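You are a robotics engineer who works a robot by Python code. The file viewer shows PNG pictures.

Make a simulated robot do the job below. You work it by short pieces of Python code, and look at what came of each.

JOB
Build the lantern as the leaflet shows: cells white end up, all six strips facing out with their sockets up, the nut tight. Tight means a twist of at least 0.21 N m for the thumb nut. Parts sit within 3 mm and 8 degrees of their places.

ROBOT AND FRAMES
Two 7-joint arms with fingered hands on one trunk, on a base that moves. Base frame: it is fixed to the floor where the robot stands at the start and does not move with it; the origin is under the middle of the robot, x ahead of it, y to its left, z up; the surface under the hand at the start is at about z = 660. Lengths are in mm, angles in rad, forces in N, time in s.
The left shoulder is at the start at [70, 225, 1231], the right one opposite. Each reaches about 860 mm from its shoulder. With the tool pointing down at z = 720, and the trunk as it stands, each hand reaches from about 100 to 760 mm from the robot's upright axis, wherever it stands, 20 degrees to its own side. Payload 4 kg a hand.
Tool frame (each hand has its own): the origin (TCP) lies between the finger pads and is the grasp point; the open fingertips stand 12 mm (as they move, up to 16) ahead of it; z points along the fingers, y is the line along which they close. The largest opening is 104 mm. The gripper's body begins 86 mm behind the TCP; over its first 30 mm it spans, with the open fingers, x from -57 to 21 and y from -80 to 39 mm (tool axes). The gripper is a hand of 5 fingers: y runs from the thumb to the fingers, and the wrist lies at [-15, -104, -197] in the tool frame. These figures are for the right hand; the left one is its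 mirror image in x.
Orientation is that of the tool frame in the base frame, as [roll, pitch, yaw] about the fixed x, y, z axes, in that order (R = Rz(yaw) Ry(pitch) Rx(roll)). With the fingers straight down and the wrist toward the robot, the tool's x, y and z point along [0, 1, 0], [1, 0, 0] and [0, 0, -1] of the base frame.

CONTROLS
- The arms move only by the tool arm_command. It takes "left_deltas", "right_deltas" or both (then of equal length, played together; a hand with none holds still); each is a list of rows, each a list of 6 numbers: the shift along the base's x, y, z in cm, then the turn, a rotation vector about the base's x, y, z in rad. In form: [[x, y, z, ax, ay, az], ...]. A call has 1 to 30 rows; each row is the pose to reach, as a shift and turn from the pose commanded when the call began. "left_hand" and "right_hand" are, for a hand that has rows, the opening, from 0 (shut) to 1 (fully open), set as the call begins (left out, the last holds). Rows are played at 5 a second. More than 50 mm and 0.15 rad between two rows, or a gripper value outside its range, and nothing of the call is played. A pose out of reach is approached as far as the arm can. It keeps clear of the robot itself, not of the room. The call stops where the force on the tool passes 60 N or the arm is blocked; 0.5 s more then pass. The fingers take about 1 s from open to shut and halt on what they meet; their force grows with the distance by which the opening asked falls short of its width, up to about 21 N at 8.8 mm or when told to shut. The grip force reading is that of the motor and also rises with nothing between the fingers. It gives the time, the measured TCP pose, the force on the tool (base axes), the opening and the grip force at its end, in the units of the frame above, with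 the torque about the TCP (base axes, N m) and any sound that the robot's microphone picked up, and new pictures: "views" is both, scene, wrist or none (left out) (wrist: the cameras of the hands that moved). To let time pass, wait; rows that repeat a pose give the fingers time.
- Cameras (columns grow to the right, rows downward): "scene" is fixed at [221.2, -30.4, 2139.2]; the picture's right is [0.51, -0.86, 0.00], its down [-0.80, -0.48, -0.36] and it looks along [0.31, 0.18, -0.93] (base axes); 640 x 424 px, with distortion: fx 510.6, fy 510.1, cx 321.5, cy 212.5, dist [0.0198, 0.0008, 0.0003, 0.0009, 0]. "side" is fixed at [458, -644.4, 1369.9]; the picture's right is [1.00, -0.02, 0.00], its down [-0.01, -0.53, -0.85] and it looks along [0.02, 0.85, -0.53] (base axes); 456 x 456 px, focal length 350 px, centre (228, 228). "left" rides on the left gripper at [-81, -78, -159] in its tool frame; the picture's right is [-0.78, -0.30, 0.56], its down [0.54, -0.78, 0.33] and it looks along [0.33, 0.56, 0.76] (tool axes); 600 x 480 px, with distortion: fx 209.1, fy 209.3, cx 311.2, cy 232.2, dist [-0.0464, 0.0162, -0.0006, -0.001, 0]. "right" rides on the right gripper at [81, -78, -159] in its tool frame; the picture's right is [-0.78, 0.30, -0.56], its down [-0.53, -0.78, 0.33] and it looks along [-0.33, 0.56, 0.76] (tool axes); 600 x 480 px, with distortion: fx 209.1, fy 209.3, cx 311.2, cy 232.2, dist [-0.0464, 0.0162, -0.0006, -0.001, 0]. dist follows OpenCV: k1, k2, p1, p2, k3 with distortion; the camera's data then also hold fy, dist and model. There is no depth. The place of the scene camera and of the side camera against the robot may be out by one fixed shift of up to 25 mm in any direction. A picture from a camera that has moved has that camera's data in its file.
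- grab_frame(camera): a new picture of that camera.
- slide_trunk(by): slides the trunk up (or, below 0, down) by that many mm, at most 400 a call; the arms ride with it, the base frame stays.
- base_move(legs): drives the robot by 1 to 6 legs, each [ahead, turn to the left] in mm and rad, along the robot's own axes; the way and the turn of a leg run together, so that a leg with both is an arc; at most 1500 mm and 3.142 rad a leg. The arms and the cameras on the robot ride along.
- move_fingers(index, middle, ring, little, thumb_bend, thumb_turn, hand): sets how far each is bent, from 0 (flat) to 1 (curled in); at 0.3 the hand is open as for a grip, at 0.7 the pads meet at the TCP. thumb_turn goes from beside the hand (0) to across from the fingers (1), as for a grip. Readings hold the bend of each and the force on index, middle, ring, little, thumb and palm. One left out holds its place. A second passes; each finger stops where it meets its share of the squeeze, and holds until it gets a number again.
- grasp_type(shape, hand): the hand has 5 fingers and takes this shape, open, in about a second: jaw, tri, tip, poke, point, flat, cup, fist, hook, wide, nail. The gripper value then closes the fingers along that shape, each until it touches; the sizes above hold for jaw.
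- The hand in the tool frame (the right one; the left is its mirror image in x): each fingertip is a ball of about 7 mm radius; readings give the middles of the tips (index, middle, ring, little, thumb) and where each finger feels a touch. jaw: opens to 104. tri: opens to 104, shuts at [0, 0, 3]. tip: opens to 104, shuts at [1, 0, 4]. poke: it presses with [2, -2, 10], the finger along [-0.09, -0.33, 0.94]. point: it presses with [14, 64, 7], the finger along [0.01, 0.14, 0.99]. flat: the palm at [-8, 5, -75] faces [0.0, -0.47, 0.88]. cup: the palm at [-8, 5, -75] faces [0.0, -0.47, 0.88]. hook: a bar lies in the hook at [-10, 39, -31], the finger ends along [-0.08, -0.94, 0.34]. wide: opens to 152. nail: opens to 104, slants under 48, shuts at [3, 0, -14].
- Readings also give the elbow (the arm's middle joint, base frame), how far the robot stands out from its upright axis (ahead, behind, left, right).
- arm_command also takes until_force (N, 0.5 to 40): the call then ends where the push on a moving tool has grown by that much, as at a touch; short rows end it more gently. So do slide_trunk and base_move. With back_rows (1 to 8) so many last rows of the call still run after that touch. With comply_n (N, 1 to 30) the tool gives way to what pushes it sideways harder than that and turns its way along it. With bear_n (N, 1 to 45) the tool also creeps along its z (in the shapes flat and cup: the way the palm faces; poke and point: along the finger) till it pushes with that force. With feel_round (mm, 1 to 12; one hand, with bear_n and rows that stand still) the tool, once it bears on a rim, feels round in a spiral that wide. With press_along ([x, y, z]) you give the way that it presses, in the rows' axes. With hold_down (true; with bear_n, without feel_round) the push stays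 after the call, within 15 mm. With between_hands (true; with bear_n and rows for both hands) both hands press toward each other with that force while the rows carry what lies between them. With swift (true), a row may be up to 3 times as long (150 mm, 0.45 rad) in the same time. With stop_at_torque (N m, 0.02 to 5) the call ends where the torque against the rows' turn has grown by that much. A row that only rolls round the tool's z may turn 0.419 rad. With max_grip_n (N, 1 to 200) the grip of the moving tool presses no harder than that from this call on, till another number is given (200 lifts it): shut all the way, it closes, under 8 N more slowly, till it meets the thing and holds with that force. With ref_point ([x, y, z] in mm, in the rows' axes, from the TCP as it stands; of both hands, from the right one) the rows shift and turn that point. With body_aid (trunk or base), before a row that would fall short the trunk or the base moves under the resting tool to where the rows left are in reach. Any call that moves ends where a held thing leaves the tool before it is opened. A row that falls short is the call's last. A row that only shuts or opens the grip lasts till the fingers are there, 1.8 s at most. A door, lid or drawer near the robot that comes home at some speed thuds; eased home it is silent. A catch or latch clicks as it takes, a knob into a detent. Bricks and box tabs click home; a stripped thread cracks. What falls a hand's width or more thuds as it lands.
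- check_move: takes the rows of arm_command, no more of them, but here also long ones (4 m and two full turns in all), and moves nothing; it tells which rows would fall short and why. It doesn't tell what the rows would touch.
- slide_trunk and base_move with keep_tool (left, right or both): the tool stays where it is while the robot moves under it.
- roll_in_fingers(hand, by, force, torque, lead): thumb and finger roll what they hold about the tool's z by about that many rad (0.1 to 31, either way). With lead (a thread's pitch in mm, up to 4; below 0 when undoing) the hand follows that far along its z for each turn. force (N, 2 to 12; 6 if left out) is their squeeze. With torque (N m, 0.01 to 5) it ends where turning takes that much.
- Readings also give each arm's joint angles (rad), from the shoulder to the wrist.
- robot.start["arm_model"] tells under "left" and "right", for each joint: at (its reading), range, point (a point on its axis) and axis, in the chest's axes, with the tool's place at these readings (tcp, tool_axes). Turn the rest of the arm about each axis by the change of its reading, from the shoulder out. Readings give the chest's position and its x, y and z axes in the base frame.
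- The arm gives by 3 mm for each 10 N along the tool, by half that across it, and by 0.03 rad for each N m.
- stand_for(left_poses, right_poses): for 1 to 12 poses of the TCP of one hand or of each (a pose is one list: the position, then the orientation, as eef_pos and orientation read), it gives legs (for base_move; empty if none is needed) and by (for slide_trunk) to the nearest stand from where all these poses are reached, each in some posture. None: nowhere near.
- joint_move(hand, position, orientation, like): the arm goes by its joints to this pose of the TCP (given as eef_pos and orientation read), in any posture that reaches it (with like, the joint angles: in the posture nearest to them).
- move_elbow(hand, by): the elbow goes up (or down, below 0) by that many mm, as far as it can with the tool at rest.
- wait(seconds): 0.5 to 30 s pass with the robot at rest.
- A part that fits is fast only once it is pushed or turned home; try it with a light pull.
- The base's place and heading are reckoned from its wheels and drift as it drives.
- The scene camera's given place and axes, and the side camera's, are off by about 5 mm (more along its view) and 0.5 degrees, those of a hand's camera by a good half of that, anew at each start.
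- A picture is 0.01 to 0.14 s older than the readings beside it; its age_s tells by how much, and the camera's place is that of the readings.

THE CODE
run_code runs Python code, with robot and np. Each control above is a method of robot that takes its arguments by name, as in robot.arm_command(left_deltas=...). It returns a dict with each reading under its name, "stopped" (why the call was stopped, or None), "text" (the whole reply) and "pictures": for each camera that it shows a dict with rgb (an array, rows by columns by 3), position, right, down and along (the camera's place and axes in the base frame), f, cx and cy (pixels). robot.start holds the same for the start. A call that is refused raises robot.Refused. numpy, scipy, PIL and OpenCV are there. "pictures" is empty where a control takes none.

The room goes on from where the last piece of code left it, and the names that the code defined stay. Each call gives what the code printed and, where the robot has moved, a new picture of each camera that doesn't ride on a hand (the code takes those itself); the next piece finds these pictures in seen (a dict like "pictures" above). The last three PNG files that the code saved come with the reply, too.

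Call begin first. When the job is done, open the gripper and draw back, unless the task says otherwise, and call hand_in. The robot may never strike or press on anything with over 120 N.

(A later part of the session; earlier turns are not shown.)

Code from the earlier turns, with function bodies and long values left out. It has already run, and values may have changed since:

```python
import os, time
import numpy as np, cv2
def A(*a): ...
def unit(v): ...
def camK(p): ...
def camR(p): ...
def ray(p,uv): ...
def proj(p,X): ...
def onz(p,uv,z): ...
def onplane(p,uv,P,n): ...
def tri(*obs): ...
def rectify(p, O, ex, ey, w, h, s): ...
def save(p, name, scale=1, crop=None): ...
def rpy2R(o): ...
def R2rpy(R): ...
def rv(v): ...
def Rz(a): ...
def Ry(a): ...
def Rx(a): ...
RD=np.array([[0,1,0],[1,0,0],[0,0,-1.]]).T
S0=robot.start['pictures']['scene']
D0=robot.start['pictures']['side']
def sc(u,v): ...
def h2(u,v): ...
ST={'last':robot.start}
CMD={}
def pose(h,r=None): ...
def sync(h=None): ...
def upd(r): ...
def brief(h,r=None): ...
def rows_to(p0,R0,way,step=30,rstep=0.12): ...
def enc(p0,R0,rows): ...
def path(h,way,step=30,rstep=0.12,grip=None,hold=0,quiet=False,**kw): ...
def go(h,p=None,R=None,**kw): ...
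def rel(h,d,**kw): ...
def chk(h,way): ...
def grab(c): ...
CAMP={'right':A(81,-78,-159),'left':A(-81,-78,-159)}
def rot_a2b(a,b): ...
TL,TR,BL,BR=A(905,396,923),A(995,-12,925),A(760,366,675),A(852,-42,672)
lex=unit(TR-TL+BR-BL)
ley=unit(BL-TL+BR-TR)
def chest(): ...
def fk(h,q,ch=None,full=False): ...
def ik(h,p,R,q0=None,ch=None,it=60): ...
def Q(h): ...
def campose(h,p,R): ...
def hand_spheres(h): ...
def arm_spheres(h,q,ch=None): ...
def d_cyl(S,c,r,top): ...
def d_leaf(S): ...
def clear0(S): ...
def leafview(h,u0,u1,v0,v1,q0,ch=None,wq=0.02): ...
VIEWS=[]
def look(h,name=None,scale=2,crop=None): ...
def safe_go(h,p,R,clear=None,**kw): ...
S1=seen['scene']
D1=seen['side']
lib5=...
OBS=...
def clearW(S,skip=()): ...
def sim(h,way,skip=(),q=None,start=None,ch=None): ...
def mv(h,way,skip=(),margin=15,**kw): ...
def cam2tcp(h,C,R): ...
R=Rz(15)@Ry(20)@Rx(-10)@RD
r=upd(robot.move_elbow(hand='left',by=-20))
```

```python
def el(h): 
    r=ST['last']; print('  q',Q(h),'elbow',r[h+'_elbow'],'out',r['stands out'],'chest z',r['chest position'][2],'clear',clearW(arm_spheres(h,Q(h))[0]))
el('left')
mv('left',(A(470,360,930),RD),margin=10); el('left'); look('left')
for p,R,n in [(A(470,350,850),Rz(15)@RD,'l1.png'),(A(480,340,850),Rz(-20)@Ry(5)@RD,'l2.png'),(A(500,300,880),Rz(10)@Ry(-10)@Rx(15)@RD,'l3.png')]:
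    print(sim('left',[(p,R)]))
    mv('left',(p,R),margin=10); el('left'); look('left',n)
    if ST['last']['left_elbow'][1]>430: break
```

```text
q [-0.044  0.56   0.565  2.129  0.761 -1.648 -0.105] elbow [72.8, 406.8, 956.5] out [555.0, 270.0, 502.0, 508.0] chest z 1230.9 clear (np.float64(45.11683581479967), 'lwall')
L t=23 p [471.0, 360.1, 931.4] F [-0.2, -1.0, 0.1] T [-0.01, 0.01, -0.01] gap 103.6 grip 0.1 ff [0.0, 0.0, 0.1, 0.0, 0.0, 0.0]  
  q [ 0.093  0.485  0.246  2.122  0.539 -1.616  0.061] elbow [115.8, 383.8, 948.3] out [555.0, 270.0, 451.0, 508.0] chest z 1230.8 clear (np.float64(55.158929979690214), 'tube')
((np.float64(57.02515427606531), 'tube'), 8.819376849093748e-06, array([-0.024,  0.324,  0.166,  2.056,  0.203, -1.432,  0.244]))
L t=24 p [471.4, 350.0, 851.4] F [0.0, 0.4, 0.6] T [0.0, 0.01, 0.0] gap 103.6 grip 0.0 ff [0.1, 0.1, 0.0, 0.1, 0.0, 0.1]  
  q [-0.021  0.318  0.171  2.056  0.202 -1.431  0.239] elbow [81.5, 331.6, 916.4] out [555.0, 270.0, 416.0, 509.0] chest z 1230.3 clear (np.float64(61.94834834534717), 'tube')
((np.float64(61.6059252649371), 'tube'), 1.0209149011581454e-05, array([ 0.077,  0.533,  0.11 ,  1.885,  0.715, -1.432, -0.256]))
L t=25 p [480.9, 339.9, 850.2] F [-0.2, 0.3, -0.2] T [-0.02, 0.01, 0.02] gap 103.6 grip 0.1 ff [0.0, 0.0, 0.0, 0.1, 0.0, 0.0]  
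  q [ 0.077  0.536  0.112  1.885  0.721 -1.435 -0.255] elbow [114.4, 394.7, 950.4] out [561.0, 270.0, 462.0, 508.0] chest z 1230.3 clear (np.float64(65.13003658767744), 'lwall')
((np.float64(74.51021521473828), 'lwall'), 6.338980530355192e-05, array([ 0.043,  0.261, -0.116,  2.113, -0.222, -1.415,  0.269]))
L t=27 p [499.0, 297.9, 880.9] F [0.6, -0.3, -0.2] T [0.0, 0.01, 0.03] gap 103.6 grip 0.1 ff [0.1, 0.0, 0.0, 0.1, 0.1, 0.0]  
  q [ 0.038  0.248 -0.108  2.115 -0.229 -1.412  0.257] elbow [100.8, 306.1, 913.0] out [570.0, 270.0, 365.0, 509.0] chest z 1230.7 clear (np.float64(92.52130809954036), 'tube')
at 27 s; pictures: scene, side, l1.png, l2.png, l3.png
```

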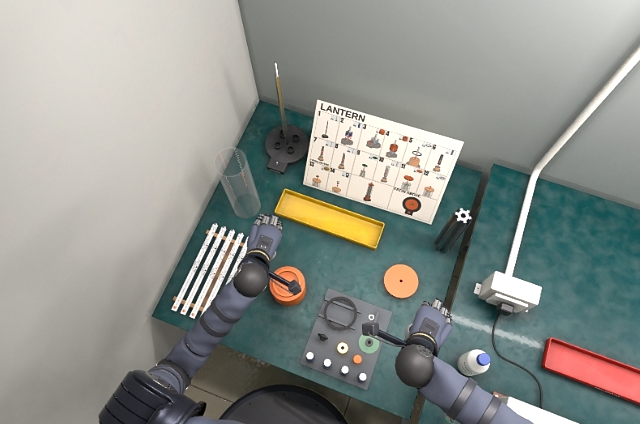

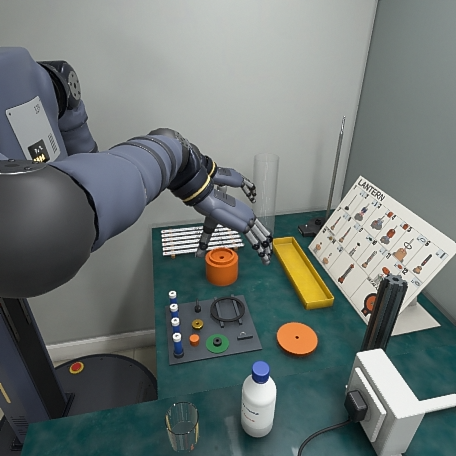

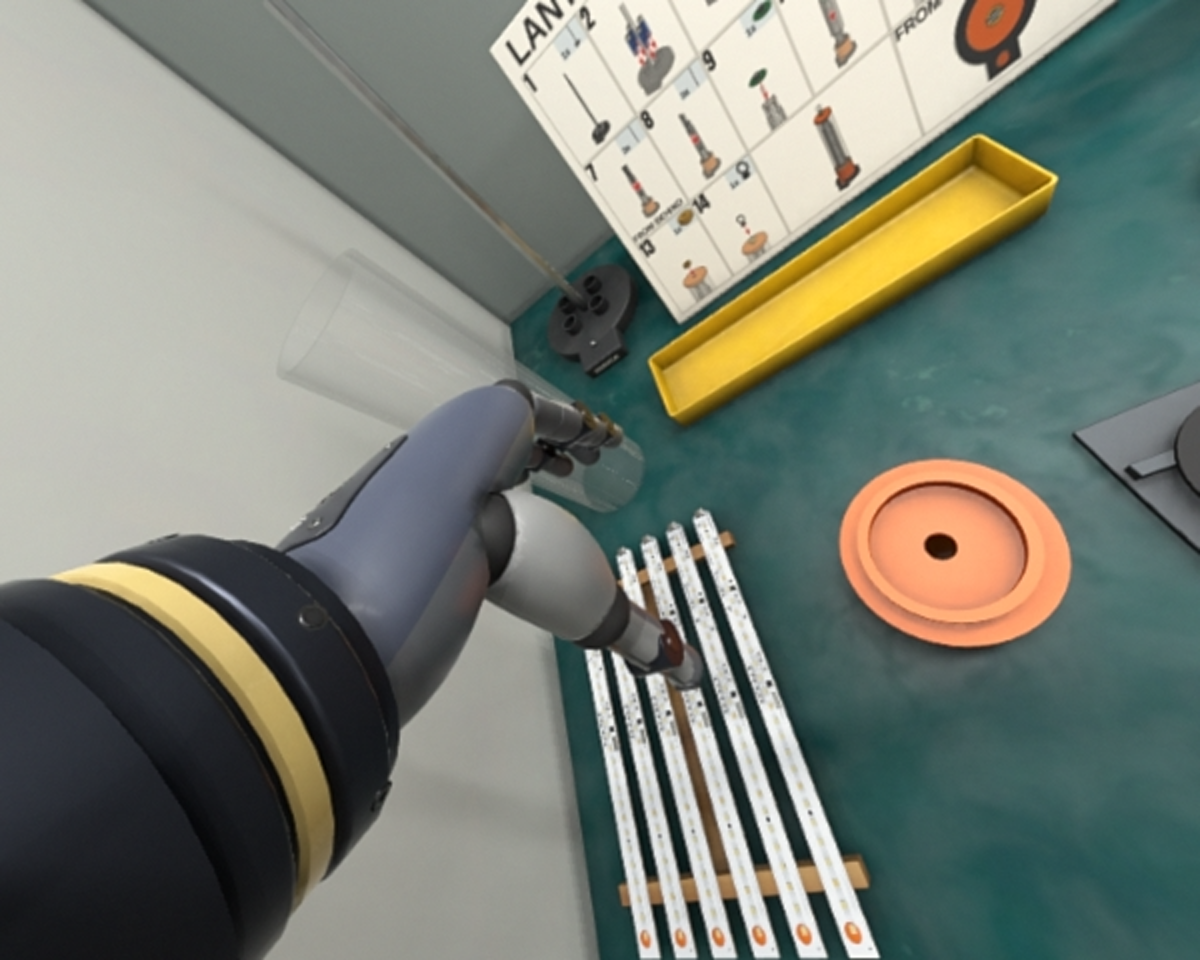

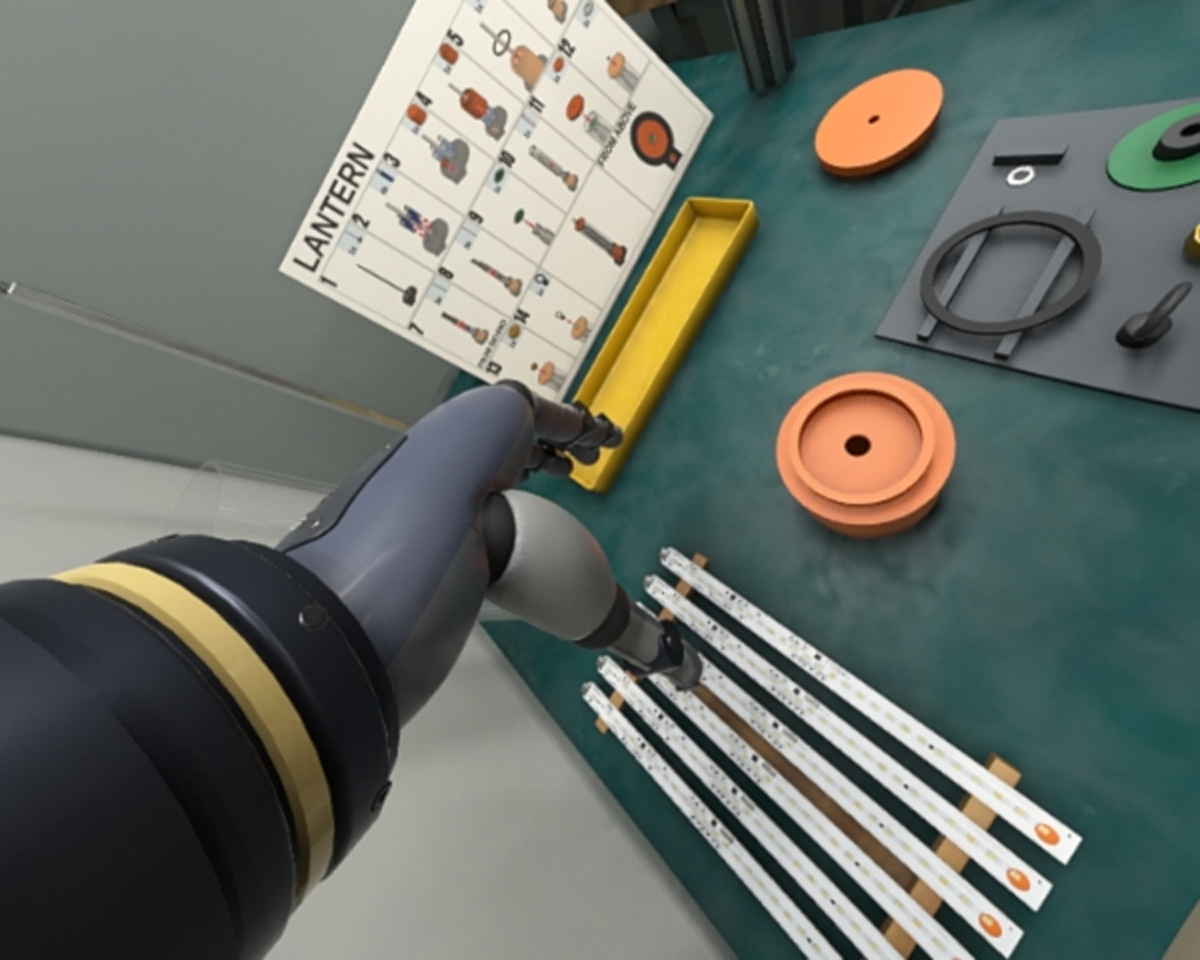

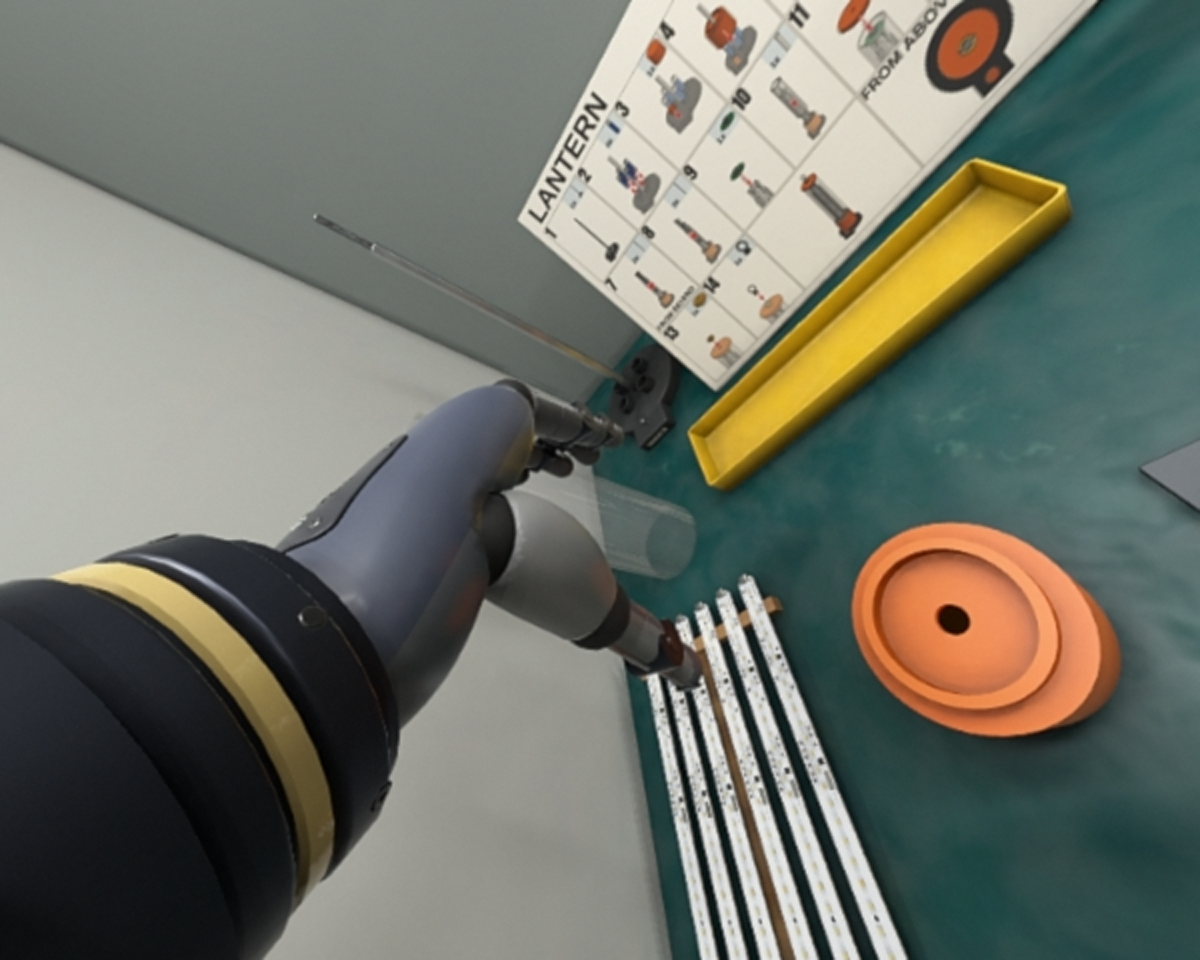

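```python
for p,R in [(A(520,200,850),Rz(-15)@Ry(10)@RD),(A(470,130,860),Rz(-45)@Rx(-10)@RD),(A(620,220,880),Rz(10)@Ry(-15)@Rx(-10)@RD)]:
    try:
        mv('left',(p,R),margin=20,quiet=True); look('left')
    except RuntimeError as e: print(e)
mv('left',(A(470,330,930),RD)); el('left')
import inspect
lib6 = r'''
HM={}
m=np.ones((480,600),np.uint8)
cv2.fillPoly(m,[np.array([(306,210),(370,186),(440,215),(510,275),(600,275),(600,480),(480,480),(430,385),(375,320),(285,362),(266,345),(310,290),(335,245),(306,235)])],0); HM['right']=m
m=np.ones((480,600),np.uint8)
cv2.fillPoly(m,[np.array([(318,210),(255,184),(190,215),(130,262),(0,280),(0,480),(135,480),(205,375),(250,310),(345,352),(358,332),(310,280),(280,243),(318,232)])],0); HM['left']=m
def patch(P,X,ex,ey,size,s):
    O=X-ex*size/2-ey*size/2
    cs=np.array([O+ex*size*a+ey*size*b for a in (0,.5,1) for b in (0,.5,1)])
    if (((cs-P['position'])@P['along'])/np.linalg.norm(cs-P['position'],axis=1)).min()<0.42: return None,0
    uv=proj(P,cs); H,W=P['rgb'].shape[:2]
    if uv.min()<2 or uv[:,0].max()>W-3 or uv[:,1].max()>H-3: return None,0
    if P.get('h') in HM and not HM[P['h']][uv[:,1].astype(int),uv[:,0].astype(int)].all(): return None,0
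    u0=proj(P,X); mag=np.linalg.svd(np.c_[proj(P,X+ex)-u0,proj(P,X+ey)-u0])[1][1]
    g=rectify(P,O,ex,ey,size,size,s).astype(np.float32)
    return cv2.GaussianBlur(g,(0,0),0.8*s),mag
def ncc(big,t):
    r=cv2.matchTemplate(big,t,cv2.TM_CCOEFF_NORMED); j,i=np.unravel_index(r.argmax(),r.shape)
    if i in (0,r.shape[1]-1) or j in (0,r.shape[0]-1): return None
    dx=(r[j,i-1]-r[j,i+1])/(2*(r[j,i-1]-2*r[j,i]+r[j,i+1])); dy=(r[j-1,i]-r[j+1,i])/(2*(r[j-1,i]-2*r[j,i]+r[j+1,i]))
    return i+dx-(r.shape[1]-1)/2,j+dy-(r.shape[0]-1)/2,r[j,i]
MOUNT={'left':np.zeros(6),'right':np.zeros(6),'scene':np.zeros(6),'side':np.zeros(6)}
def fix(P,m=None):
    if 'raw' in P: p0,Rc=P['raw']
    else: p0,Rc=A(P['position']),camR(P)
    m=MOUNT[P['h']] if m is None else m
    R=Rc@rv(m[3:]); o=dict(P); o.update(raw=(p0,Rc),position=p0+Rc@m[:3],right=R[:,0],down=R[:,1],along=R[:,2]); return o
'''
open('lib6.py','w').write(lib6); exec(lib6)
S0=dict(S0,h='scene'); D0=dict(D0,h='side')
S1=dict(S1,h='scene'); D1=dict(D1,h='side')
print(len(VIEWS),[ (P['id'],P['h']) for P in VIEWS])
v=VIEWS
pts={'lid':[(1,h2(562,527)),(4,h2(509,491)),(10,h2(736,327)),(9,h2(787,840))],
 'nut':[(4,h2(231,817)),(5,h2(441,551)),(6,h2(452,618)),(10,h2(479,460))],
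 'hub':[(4,h2(386,740)),(5,h2(544,567)),(6,h2(560,597)),(10,h2(585,474))],
 'washer':[(4,h2(399,626)),(5,h2(583,489)),(6,h2(570,517)),(10,h2(617,391))],
 'knob':[(4,h2(319,852)),(5,h2(476,614)),(6,h2(509,663)),(10,h2(521,525))],
 'hous':[(5,h2(329,181)),(6,h2(254,355)),(8,h2(321,444)),(9,h2(472,513))],
 'c1':[(5,h2(251,541)),(6,h2(257,652)),(10,h2(272,451))],'c2':[(5,h2(332,606)),(6,h2(348,688)),(10,h2(381,523))],
 'c3':[(5,h2(403,664)),(6,h2(436,723)),(10,h2(468,581))],'c4':[(5,h2(470,716)),(6,h2(522,755)),(10,h2(537,627))],
 'matBL':[(5,h2(216,541)),(6,h2(242,690)),(10,h2(212,454))],'matTL':[(4,h2(190,517)),(5,h2(492,332)),(6,h2(436,424)),(10,h2(511,197))]}
PX={}
for k,o in pts.items():
    PX[k],res=tri(*[(v[i],uv) for i,uv in o]); print(k,PX[k],res)
```

```text
L t=34 p [469.4, 330.6, 930.7] F [0.0, 0.0, 0.5] T [-0.06, -0.01, -0.03] gap 103.6 grip 0.0 ff [0.1, 0.0, 0.0, 0.0, 0.0, 0.0]  
  q [ 0.079  0.574  0.115  2.168  0.543 -1.564  0.225] elbow [108.3, 406.6, 957.1] out [555.0, 270.0, 479.0, 508.0] chest z 1230.8 clear (np.float64(54.18512984223078), 'lwall')
18 [(0, 'left'), (1, 'right'), (2, 'right'), (3, 'right'), (4, 'right'), (5, 'right'), (6, 'right'), (7, 'right'), (8, 'right'), (9, 'right'), (10, 'right'), (11, 'left'), (12, 'left'), (13, 'left'), (14, 'left'), (15, 'left'), (16, 'left'), (17, 'left')]
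lid [645.162 -39.961 683.415] [1.2 0.6 0.9 2.6]
nut [392.675   8.691 684.412] [0.2 0.5 0.4 0.8]
hub [445.232 -47.277 681.291] [0.6 0.5 0.8 1. ]
washer [511.532 -17.974 669.411] [0.4 0.1 0.4 0.3]
knob [387.105 -41.93  686.205] [0.5 0.9 0.8 1.2]
hous [455.62  227.184 739.006] [1.  1.4 2.4 1.2]
c1 [322.825  72.013 732.286] [0.7 0.3 0.7]
c2 [332.202  21.997 730.904] [0.7 0.3 1. ]
c3 [341.276 -27.559 731.491] [0.5 0.8 1.3]
c4 [350.526 -76.689 731.422] [1.  1.  1.2]
matBL [295.332  89.731 669.688] [1.1 0.2 1.1]
matTL [520.163 131.817 669.076] [0.5 0.9 0.7 1.1]
at 34 s; pictures: scene, side
```

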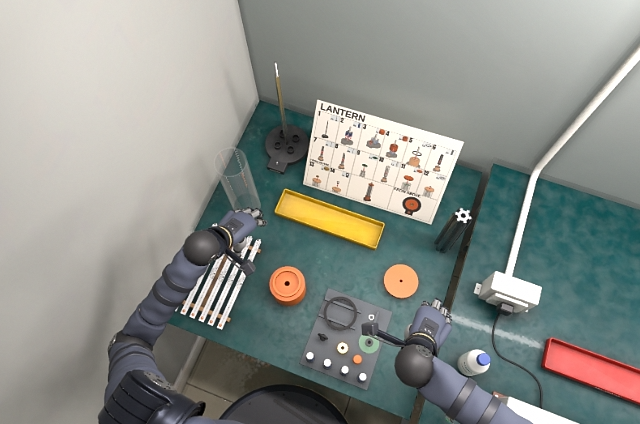

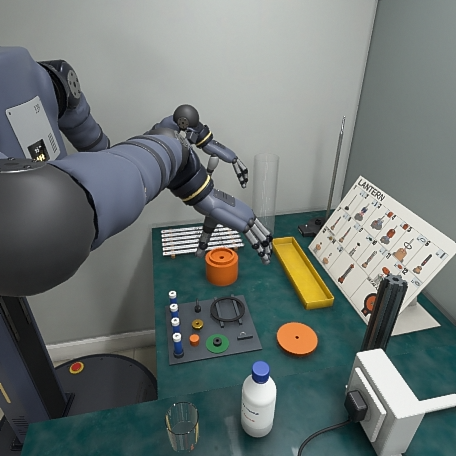

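```python
from scipy.sparse import lil_matrix
EX,EY=A(1,0,0),A(0,1,0)
PT=[]
for u in (40,105,170,235,300,365):
    for vv in (25,75,160,245):
        if (u,vv) in [(235,25),(300,25),(365,25),(170,25)]: continue
        PT.append([TL+lex*u+ley*vv,lex,ley,46,1.5,'leaf'])
for k,sz in dict(lid=30,nut=30,hub=16,washer=22,hous=30,c1=22,c2=22,c3=22,c4=22,matBL=22,matTL=30).items(): PT.append([PX[k],EX,EY,sz,3,k])
for x,y in [(590,200),(600,120),(580,270),(380,180),(330,230),(740,-30),(560,-90),(470,-130),(570,340),(350,280),(620,50)]: PT.append([A(x,y,665),EX,EY,55,1,'tab'])
for k,o in enumerate([[(9,h2(165,309)),(0,h2(853,821))],[(9,h2(169,358)),(0,h2(917,785))],[(9,h2(176,444)),(0,h2(1024,725)),(13,h2(1047,833))]]):
    X,res=tri(*[(v[i],uv) for i,uv in o]); print(X,res); PT.append([X,EX,EY,22,3,'dot'])
ALL=VIEWS+[S1,D1]
def match(srch):
    obs=[]
    for j,(X,ex,ey,sz,s,k) in enumerate(PT):
        ps=[(i,)+patch(fix(P),X,ex,ey,sz+2*srch,s) for i,P in enumerate(ALL)]
        ps=[p for p in ps if p[1] is not None and p[2]>0.27]
        if len(ps)<3: continue
        n=int(srch*s); best=None
        for ref in sorted(ps,key=lambda p:-p[2])[:3]:
            t=ref[1][n:-n,n:-n]; o=[]
            for i,g,mag in ps:
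                m=ncc(g,t)
                if m and m[2]>(0.85 if k!='tab' else 0.88): o.append((j,i,proj(fix(ALL[i]),X+ex*m[0]/s+ey*m[1]/s)))
            if best is None or len(o)>len(best): best=o
        if len(best)>=3: obs+=best
    return obs
names=['left','right','scene','side']
def BA(obs,sp=0.5,sr=0.0008):
    nP=len(PT); nV=len(ALL)
    J=np.array([o[0] for o in obs]); I=np.array([o[1] for o in obs]); UV=np.array([o[2] for o in obs])
    X0=np.array([p[0] for p in PT])
    sc6=A(1,1,1,.003,.003,.003)
    def f(x):
        M=x[:24].reshape(4,6)*sc6; E=x[24:24+6*nV].reshape(nV,6)*sc6; X=X0+x[24+6*nV:].reshape(-1,3)
        r=np.zeros((len(obs),2))
        for i,P in enumerate(ALL):
            s=I==i
            if s.any(): r[s]=(proj(fix(P,M[names.index(P['h'])]+E[i]),X[J[s]])-UV[s])/0.25
        pr=[(M/np.array([[3,3,3,.006,.006,.006]]*2+[[20,20,20,.01,.01,.01]]*2)).ravel(),(E/A(sp,sp,sp,sr,sr,sr)).ravel(),(X-X0).ravel()/50]
        return np.r_[r.ravel(),np.concatenate(pr)]
    x0=np.r_[np.concatenate([MOUNT[n]/sc6 for n in names]),np.zeros(6*nV+3*nP)]
    Sp=lil_matrix((2*len(obs)+len(x0),len(x0)),dtype=int)
    for k,(j,i) in enumerate(zip(J,I)):
        c=names.index(ALL[i]['h'])
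        for a in (slice(6*c,6*c+6),slice(24+6*i,30+6*i),slice(24+6*nV+3*j,27+6*nV+3*j)): Sp[2*k:2*k+2,a]=1
    for k in range(len(x0)): Sp[2*len(obs)+k,k]=1
    from scipy.optimize._numdiff import approx_derivative, group_columns
    g=group_columns(Sp); x=x0
    for it in range(12):
        r=f(x); Jm=approx_derivative(f,x,method='2-point',abs_step=1e-4,sparsity=(Sp,g)).toarray()
        w=np.ones(len(r)); e=np.linalg.norm(r[:2*len(obs)].reshape(-1,2),axis=1); w[:2*len(obs)]=np.repeat(1/(1+(e/(2.5 if it>3 else 15))**2),2)
        H=Jm.T@(Jm*w[:,None]); x=x-np.linalg.solve(H,Jm.T@(w*r))
    sd=np.sqrt(np.diag(np.linalg.inv(H)))[:24].reshape(4,6)*sc6
    for c,n in enumerate(names): MOUNT[n]=x[6*c:6*c+6]*sc6; print(n,MOUNT[n][:3],np.degrees(MOUNT[n][3:]),'sd',sd[c,:3],np.degrees(sd[c,3:]), sum(ALL[i]['h']==n for i in I))
    for j in range(nP): PT[j][0]=X0[j]+x[24+6*nV+3*j:27+6*nV+3*j]
    E=x[24:24+6*nV].reshape(nV,6)*sc6
    print('obs',len(obs),'median px',np.median(e)*.25,'view noise',E[:-2,:3].std(0),np.degrees(E[:-2,3:].std(0)))
    return E
t0=time.time()
E=BA(match(14)); E=BA(match(5)); print(time.time()-t0)
for p in PT[20:]: print(p[5],p[0])
```

```text
[246.171 470.966 683.952] [2.7 2.7]
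[256.562 415.268 684.185] [2.7 2.7]
[272.792 330.955 684.698] [3.  2.4 1.7]
left [-1.223  2.09  -1.485] [-0.198  0.057  0.197] sd [0.558 0.556 0.58 ] [0.054 0.053 0.046] 151
right [0.323 0.537 3.923] [-0.227 -0.012 -0.044] sd [0.534 0.449 0.549] [0.05  0.048 0.045] 168
scene [ 8.74   1.875 -5.221] [ 0.284 -0.491 -0.391] sd [3.592 5.477 1.516] [0.212 0.144 0.069] 31
side [ 1.826 -2.977 -4.932] [0.242 0.178 0.106] sd [4.979 5.054 2.454] [0.313 0.289 0.122] 8
obs 358 median px 0.08598714364537971 view noise [0.383 0.388 0.412] [0.024 0.027 0.038]
left [-1.58   1.994 -1.613] [-0.196  0.076  0.209] sd [0.516 0.53  0.562] [0.048 0.049 0.043] 172
right [0.476 0.54  3.873] [-0.219 -0.018 -0.037] sd [0.507 0.425 0.537] [0.046 0.043 0.042] 192
scene [ 9.945  0.536 -5.522] [ 0.238 -0.534 -0.381] sd [3.33  5.231 1.491] [0.202 0.134 0.068] 31
side [ 1.057 -3.824 -4.796] [0.198 0.224 0.078] sd [4.735 4.432 2.285] [0.275 0.276 0.114] 10
obs 405 median px 0.08524127525224272 view noise [0.42  0.401 0.475] [0.025 0.027 0.041]
19.81652045249939
lid [647.373 -41.029 678.871]
nut [393.437   6.585 682.153]
hub [445.39  -49.416 680.402]
washer [511.274 -20.578 668.276]
hous [453.665 230.114 732.325]
c1 [322.479  69.132 730.552]
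c2 [331.7    19.668 730.378]
c3 [342.297 -28.275 730.834]
c4 [352.616 -78.273 731.003]
matBL [293.571  89.421 666.897]
matTL [519.253 128.044 668.376]
tab [588.115 201.478 660.934]
tab [599.119 119.965 660.256]
tab [582.064 269.607 659.982]
tab [380.687 177.991 660.83 ]
tab [329.527 229.514 660.898]
tab [742.143 -31.195 660.529]
tab [556.029 -86.652 665.995]
tab [ 470. -130.  665.]
tab [569.391 343.258 660.993]
tab [350. 280. 665.]
tab [620.5    46.658 659.676]
dot [237.983 477.775 674.05 ]
dot [248.693 419.512 674.291]
dot [266.951 336.692 674.502]
at 34 s; pictures: none, as the robot has not moved
```

```python
def look(h,name=None,scale=2,crop=None):
    P=dict(grab(h)); P['h']=h
    if h in ('left','right'): P['tcp']=pose(h); P['q']=Q(h)
    P['id']=len(VIEWS); P=fix(P); VIEWS.append(P)
    if name: save(P,name,scale,crop)
    return P
VIEWS[:]=[fix(P) for P in VIEWS]; S1=fix(S1); D1=fix(D1); S0=fix(S0); D0=fix(D0); v=VIEWS
def ortho(P,cx,cy,z,w,h,s,grid=10,circ=(),gain=1,pts=()):
    # up = +x, right = -y
    im=rectify(P,A(cx+h/2,cy+w/2,z),A(0,-1,0),A(-1,0,0),w,h,s)
    if gain!=1: im=np.clip(255*(im/255.)**(1/gain),0,255).astype(np.uint8)
    im=np.ascontiguousarray(im)
    f=lambda x,y:(int(round((cy+w/2-y)*s)),int(round((cx+h/2-x)*s)))
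    if grid:
        for x in np.arange(np.ceil((cx-h/2)/grid)*grid,cx+h/2,grid):
            cv2.putText(im,'%d'%x,(2,f(x,0)[1]+4),0,0.4,(255,255,0),1)
            for y in np.arange(np.ceil((cy-w/2)/grid)*grid,cy+w/2,grid): cv2.circle(im,f(x,y),1,(255,0,255),-1)
        for y in np.arange(np.ceil((cy-w/2)/grid)*grid,cy+w/2,grid): cv2.putText(im,'%d'%y,(f(0,y)[0]-12,12),0,0.4,(255,255,0),1)
    for x,y,r in circ: cv2.circle(im,(int(round((cy+w/2-y)*s*16)),int(round((cx+h/2-x)*s*16))),int(r*s*16),(255,0,0),1,cv2.LINE_AA,4)
    return im
save(ortho(S1,620,200,660,900,900,1.3,50),'o.png')
save(ortho(v[5],430,0,670,270,300,4,20),'m.png')
save(ortho(v[13],390,430,674,240,360,3.5,20),'st.png')
```

```text
at 34 s; pictures: o.png, m.png, st.png
```

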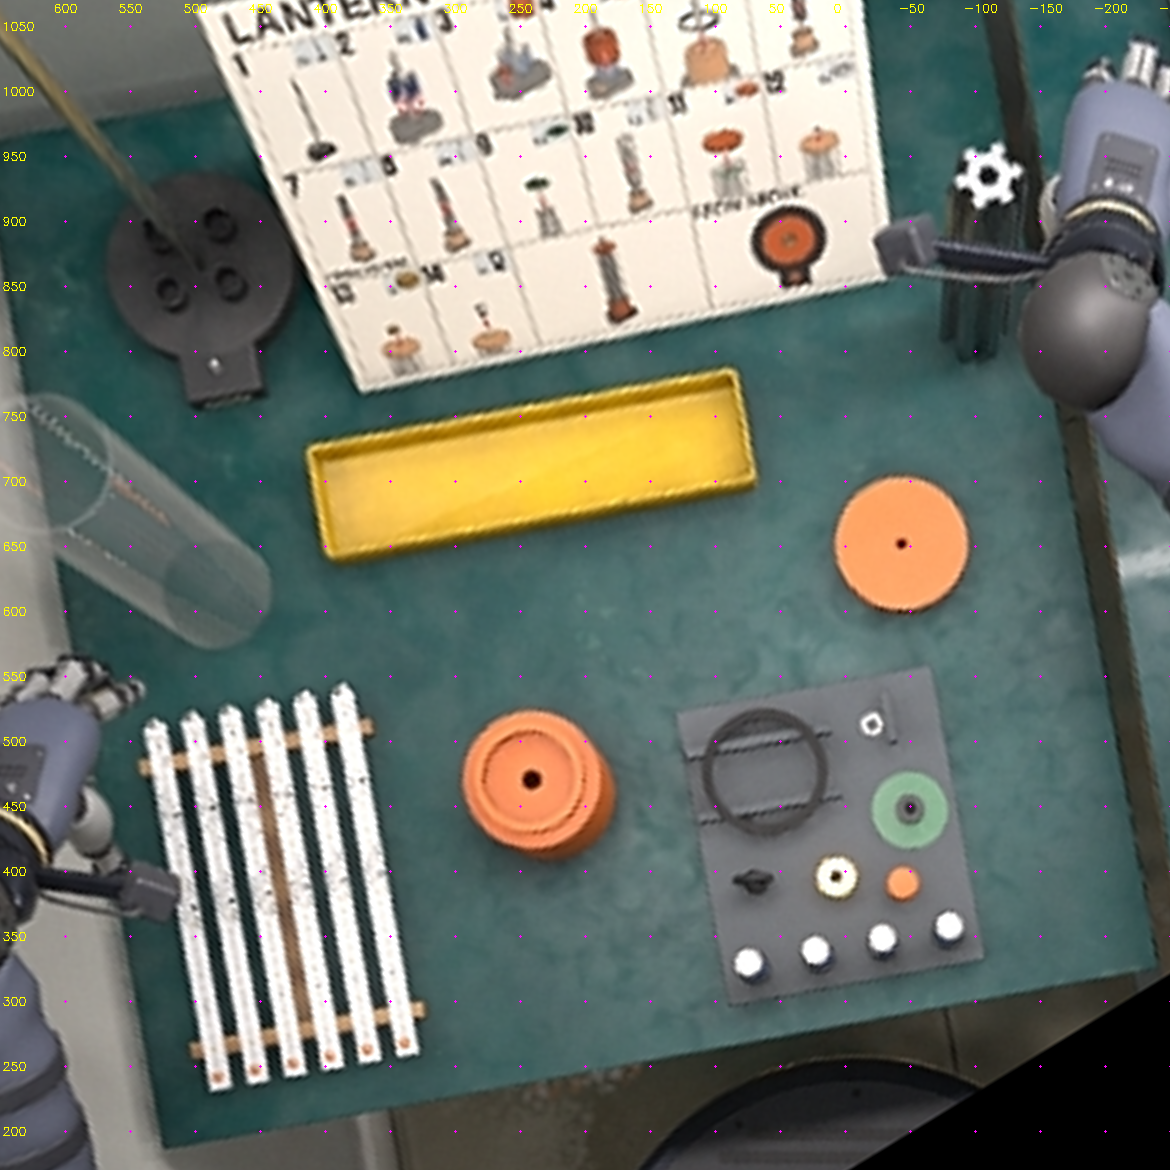

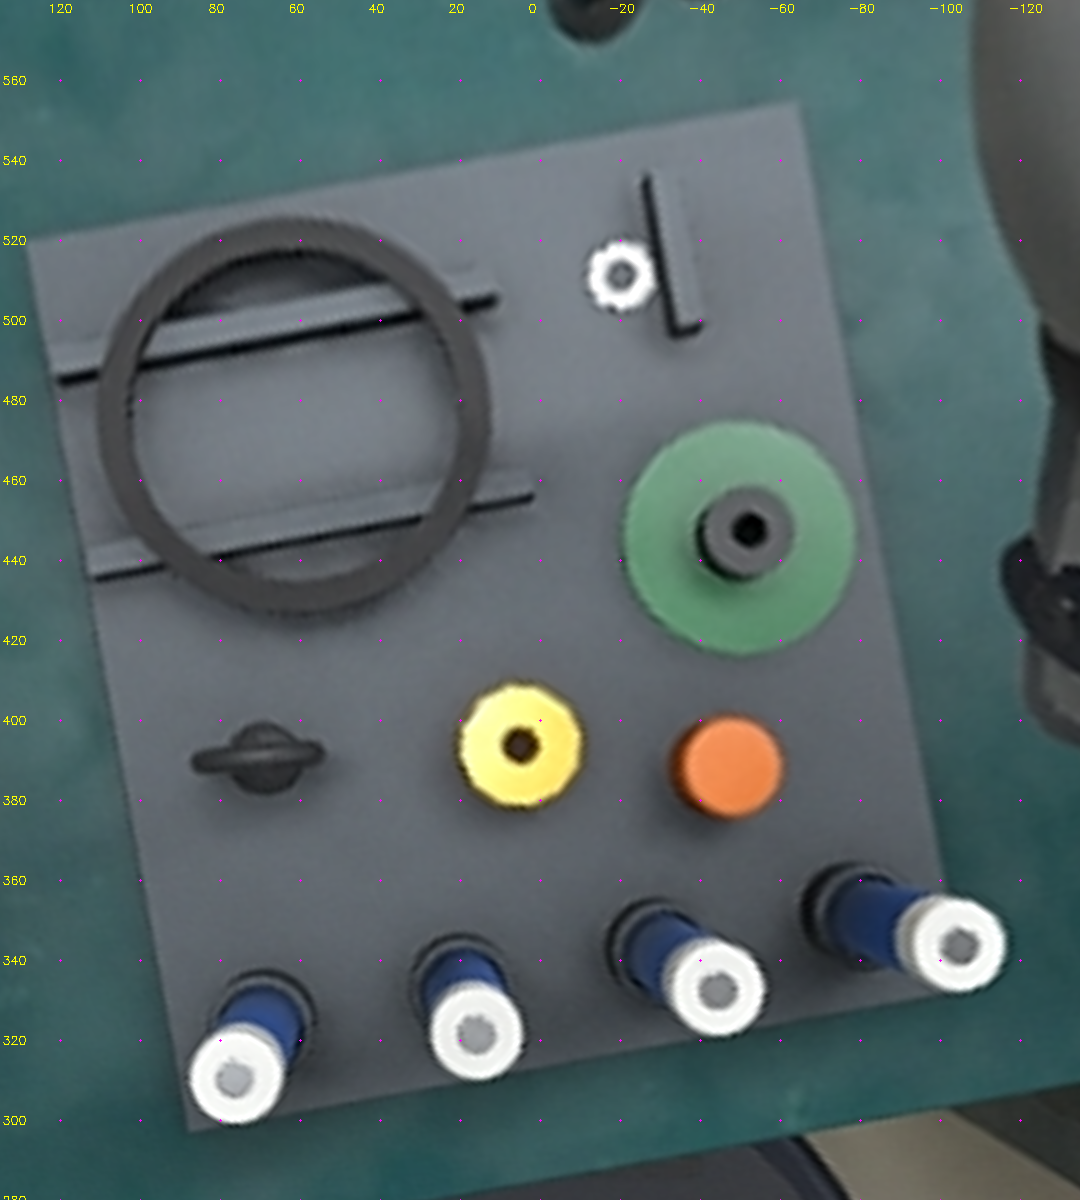

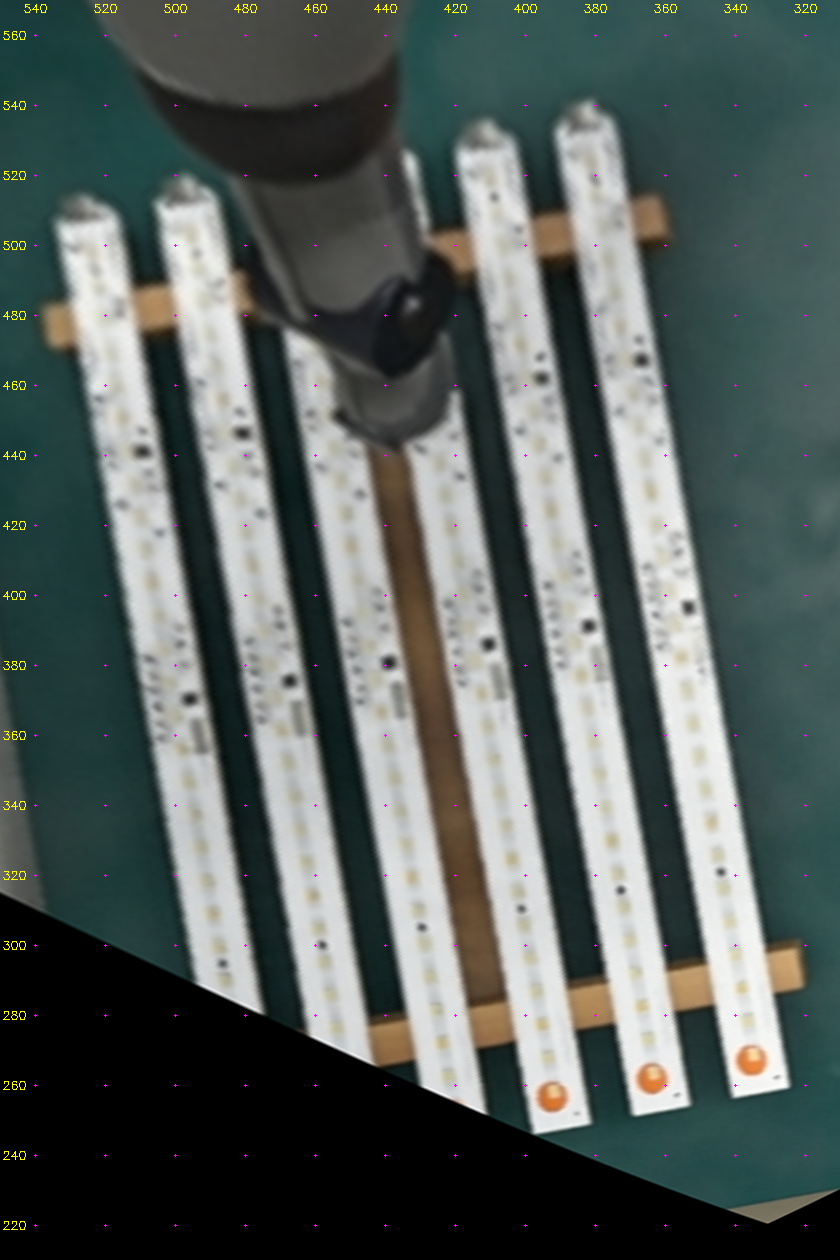

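```python
def shape(h,s):
    r=upd(robot.grasp_type(shape=s,hand=h)); return r
def grip(h,g,n=5,quiet=False,**kw):
    return path(h,[(None,None)],grip=g,hold=n-1,quiet=quiet,**kw)
def tips(h): return np.array(ST['last'][h+'_fingertips'])
ims=[]
for s in ['tri','tip','nail','jaw']:
    shape('right',s)
    row=[]
    for g in (1,0.5,0.3,0.15,0.0):
        grip('right',g,3,quiet=True); r=ST['last']
        print(s,g,'gap',r['right_finger_gap'],'F',r['right_finger_force'],r['right_bend'],np.round(tips('right')).astype(int).tolist())
        if g in (0.3,0.0): row.append(grab('right')['rgb'][170:400,230:460])
    ims.append(np.vstack(row))
save(np.hstack(ims),'sh.png',1.6)
grip('right',1,3)
```

```text
tri 1 gap 102.1 F 0.1 [0.31, 0.3, 0.95, 0.96, 0.3, 0.97] [[8, 58, 3], [-9, 58, 4], [-25, -7, -55], [-36, -8, -61], [0, -60, 3]]
tri 0.5 gap 51.4 F 0.1 [0.5, 0.5, 0.95, 0.96, 0.5, 1.0] [[8, 33, 4], [-9, 33, 4], [-25, -7, -55], [-37, -8, -61], [1, -34, 3]]
tri 0.3 gap 30.6 F 0.1 [0.58, 0.58, 0.95, 0.96, 0.58, 1.0] [[9, 22, 5], [-9, 23, 4], [-25, -7, -55], [-36, -9, -62], [0, -24, 3]]
tri 0.15 gap 15.5 F 0.1 [0.64, 0.64, 0.96, 0.96, 0.65, 1.0] [[7, 16, 4], [-9, 15, 3], [-25, -7, -56], [-36, -9, -62], [0, -14, 2]]
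tri 0.0 gap 0.0 F 20.8 [0.7, 0.71, 0.99, 1.0, 0.7, 1.0] [[11, 3, 4], [-7, 3, 1], [-25, -7, -62], [-36, -7, -67], [2, 0, 1]]
tip 1 gap 96.1 F 0.1 [0.31, 0.93, 0.95, 0.96, 0.34, 0.97] [[0, 56, 3], [-9, -3, -47], [-25, -7, -56], [-36, -8, -62], [0, -59, 2]]
tip 0.5 gap 52.0 F 0.0 [0.5, 0.93, 0.95, 0.96, 0.5, 1.0] [[0, 33, 4], [-9, -4, -47], [-25, -7, -56], [-36, -8, -62], [0, -34, 4]]
tip 0.3 gap 31.0 F 0.1 [0.57, 0.93, 0.95, 0.96, 0.59, 1.0] [[0, 23, 4], [-9, -4, -47], [-25, -7, -54], [-35, -8, -61], [0, -25, 3]]
tip 0.15 gap 13.4 F 0.1 [0.63, 0.93, 0.95, 0.96, 0.65, 1.0] [[1, 15, 4], [-9, -4, -47], [-25, -7, -54], [-36, -8, -62], [0, -15, 3]]
tip 0.0 gap 0.0 F 21.0 [0.7, 0.96, 0.98, 0.99, 0.7, 1.0] [[2, 2, 4], [-9, -4, -52], [-25, -8, -60], [-36, -8, -66], [-2, -6, 3]]
nail 1 gap 98.0 F 0.0 [0.31, 0.93, 0.95, 0.96, 0.34, 0.97] [[2, 57, 2], [-9, -4, -47], [-25, -7, -56], [-36, -8, -62], [0, -60, 1]]
nail 0.5 gap 51.4 F 0.1 [0.56, 0.93, 0.95, 0.96, 0.38, 1.0] [[0, 33, -11], [-9, -4, -47], [-25, -7, -55], [-37, -7, -62], [0, -34, -12]]
nail 0.3 gap 31.4 F 0.0 [0.7, 0.93, 0.95, 0.96, 0.5, 1.0] [[2, 24, -14], [-9, -4, -47], [-25, -7, -55], [-36, -9, -61], [2, -24, -15]]
nail 0.15 gap 16.1 F 0.0 [0.73, 0.93, 0.95, 0.96, 0.5, 1.0] [[3, 14, -14], [-9, -4, -47], [-25, -7, -55], [-37, -9, -62], [2, -16, -16]]
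nail 0.0 gap 0.1 F 20.9 [0.77, 0.96, 0.98, 0.99, 0.5, 1.0] [[4, 2, -14], [-9, -3, -51], [-25, -8, -58], [-36, -7, -66], [2, -7, -16]]
jaw 1 gap 98.2 F 0.1 [0.3, 0.3, 0.3, 0.3, 0.34, 0.97] [[6, 59, 3], [-11, 58, 4], [-28, 61, 0], [-44, 57, -18], [0, -59, 2]]
jaw 0.5 gap 51.3 F 0.0 [0.5, 0.5, 0.5, 0.5, 0.5, 1.0] [[5, 33, 4], [-12, 33, 4], [-28, 34, 1], [-43, 36, -12], [0, -33, 3]]
jaw 0.3 gap 33.1 F 0.1 [0.59, 0.58, 0.58, 0.58, 0.56, 1.0] [[5, 22, 4], [-11, 23, 4], [-28, 23, 1], [-43, 25, -12], [0, -24, 2]]
jaw 0.15 gap 15.3 F 0.0 [0.64, 0.64, 0.63, 0.64, 0.64, 1.0] [[6, 15, 3], [-10, 15, 4], [-28, 16, 1], [-43, 18, -12], [1, -17, 3]]
jaw 0.0 gap 0.0 F 21.1 [0.69, 0.71, 0.71, 0.71, 0.7, 1.0] [[5, 5, 6], [-11, 3, 3], [-28, 3, 0], [-43, 5, -12], [-1, -2, 1]]
R t=76 p [478.4, -120.9, 998.6] F [1.0, -0.2, 0.4] T [-0.01, -0.02, 0.01] gap 98.5 grip 0.1 ff [0.0, 0.0, 0.1, 0.0, 0.0, 0.0]
at 76 s; pictures: scene, side, sh.png
```

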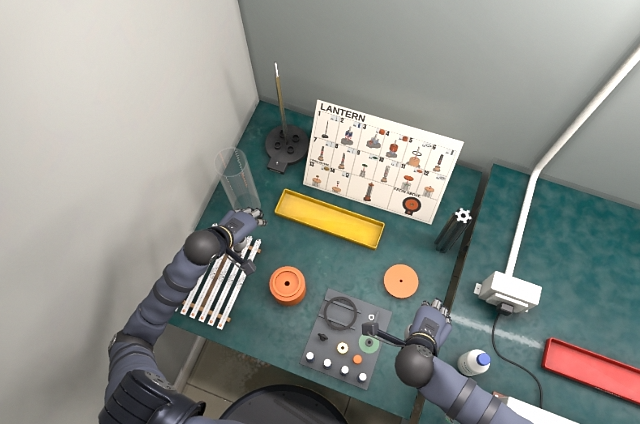

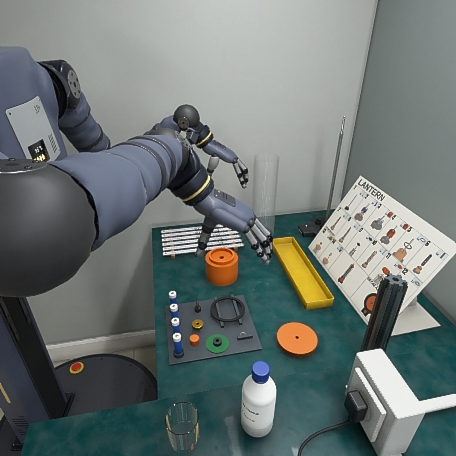

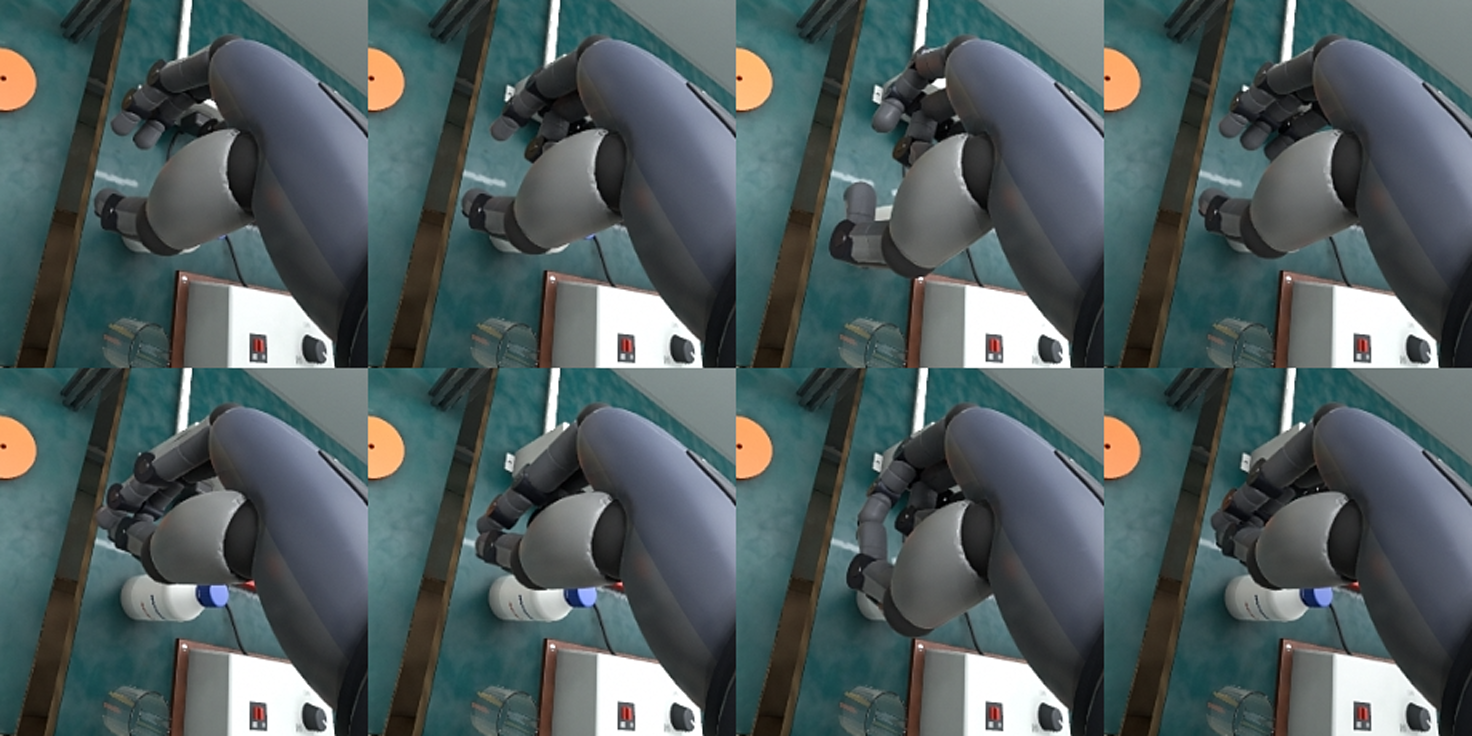

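```python
def circ3(c,r,n=72,ax=None):
    t=np.linspace(0,2*np.pi,n+1); return A(c)+r*np.c_[np.cos(t),np.sin(t),0*t]
def overlay(P,curves,crop=None,scale=3,gain=1,center=None,size=60):
    if center is not None:
        u=proj(P,A(center)); crop=(int(u[0])-size,int(u[1])-size,int(u[0])+size,int(u[1])+size)
    H,W=P['rgb'].shape[:2]
    x0,y0,x1,y1=crop or (0,0,W,H)
    M=np.array([[scale,0,-x0*scale+(scale-1)/2],[0,scale,-y0*scale+(scale-1)/2]],float)
    im=cv2.warpAffine(P['rgb'],M,(int((x1-x0)*scale),int((y1-y0)*scale)),flags=cv2.INTER_CUBIC)
    if gain!=1: im=np.clip(255*(im/255.)**(1/gain),0,255).astype(np.uint8)
    for k,c in enumerate(curves):
        c=np.atleast_2d(c); uv=proj(P,c)@M[:,:2].T+M[:,2]
        col=[(255,0,0),(0,255,0),(255,0,255),(0,255,255)][k%4]
        if len(c)==1: cv2.drawMarker(im,tuple(np.round(uv[0]).astype(int).tolist()),col,cv2.MARKER_CROSS,9,1)
        else:
            for u in uv: cv2.circle(im,tuple(np.round(u*16).astype(int).tolist()),12,col,-1,cv2.LINE_AA,4)
    return im
def seg(a,b,n=20): return np.linspace(A(a),A(b),n)
def mosaic(ims,nc,name):
    h=max(i.shape[0] for i in ims); w=max(i.shape[1] for i in ims); nr=-(-len(ims)//nc)
    o=np.zeros((nr*h,nc*w,3),np.uint8)
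    for k,i in enumerate(ims): o[k//nc*h:k//nc*h+i.shape[0],k%nc*w:k%nc*w+i.shape[1]]=i
    save(o,name)
print('rod top',tri((v[0],h2(336,78)),(v[14],h2(315,216)),(S0,sc(502,52)),(D0,(344,117))))
print('rod shoulder',tri((v[0],h2(397,135)),(v[14],h2(374,247)),(v[9],h2(948,31))))
print('rod foot',tri((v[1],h2(264,152)),(v[12],h2(584,303)),(v[9],h2(730,333))))
print('tray',tri((v[1],h2(192,316)),(v[12],h2(672,414)),(v[8],h2(457,250))),tri((v[1],h2(507,450)),(v[12],h2(1057,178)),(v[4],h2(428,378))))
tube=A(613,482,660)
cv=[circ3(tube,42,36),circ3(tube+A(0,0,300),42,36),circ3(A(851,487,676),70,36),seg((851,487,676),(851,487,1088))]
mosaic([overlay(v[9],cv,(230,0,490,210),3),overlay(v[12],cv,(100,0,360,260),3),overlay(D1,cv,(230,100,360,250),4.5),overlay(S1,cv,(200,55,320,230),4)],2,'o.png')
```

```text
rod top (array([ 856.93 ,  488.36 , 1091.503]), array([1.4, 0.8, 0.4, 1.7]))
rod shoulder (array([ 857.678,  488.241, 1039.951]), array([0.3, 1.2, 1. ]))
rod foot (array([847.172, 478.781, 701.184]), array([0.2, 3.2, 3.1]))
tray (array([647.129, 398.65 , 661.602]), array([5.4, 7.5, 8.3])) (array([693.069,  69.18 , 691.562]), array([0.9, 0.4, 0.6]))
at 76 s; pictures: o.png
```

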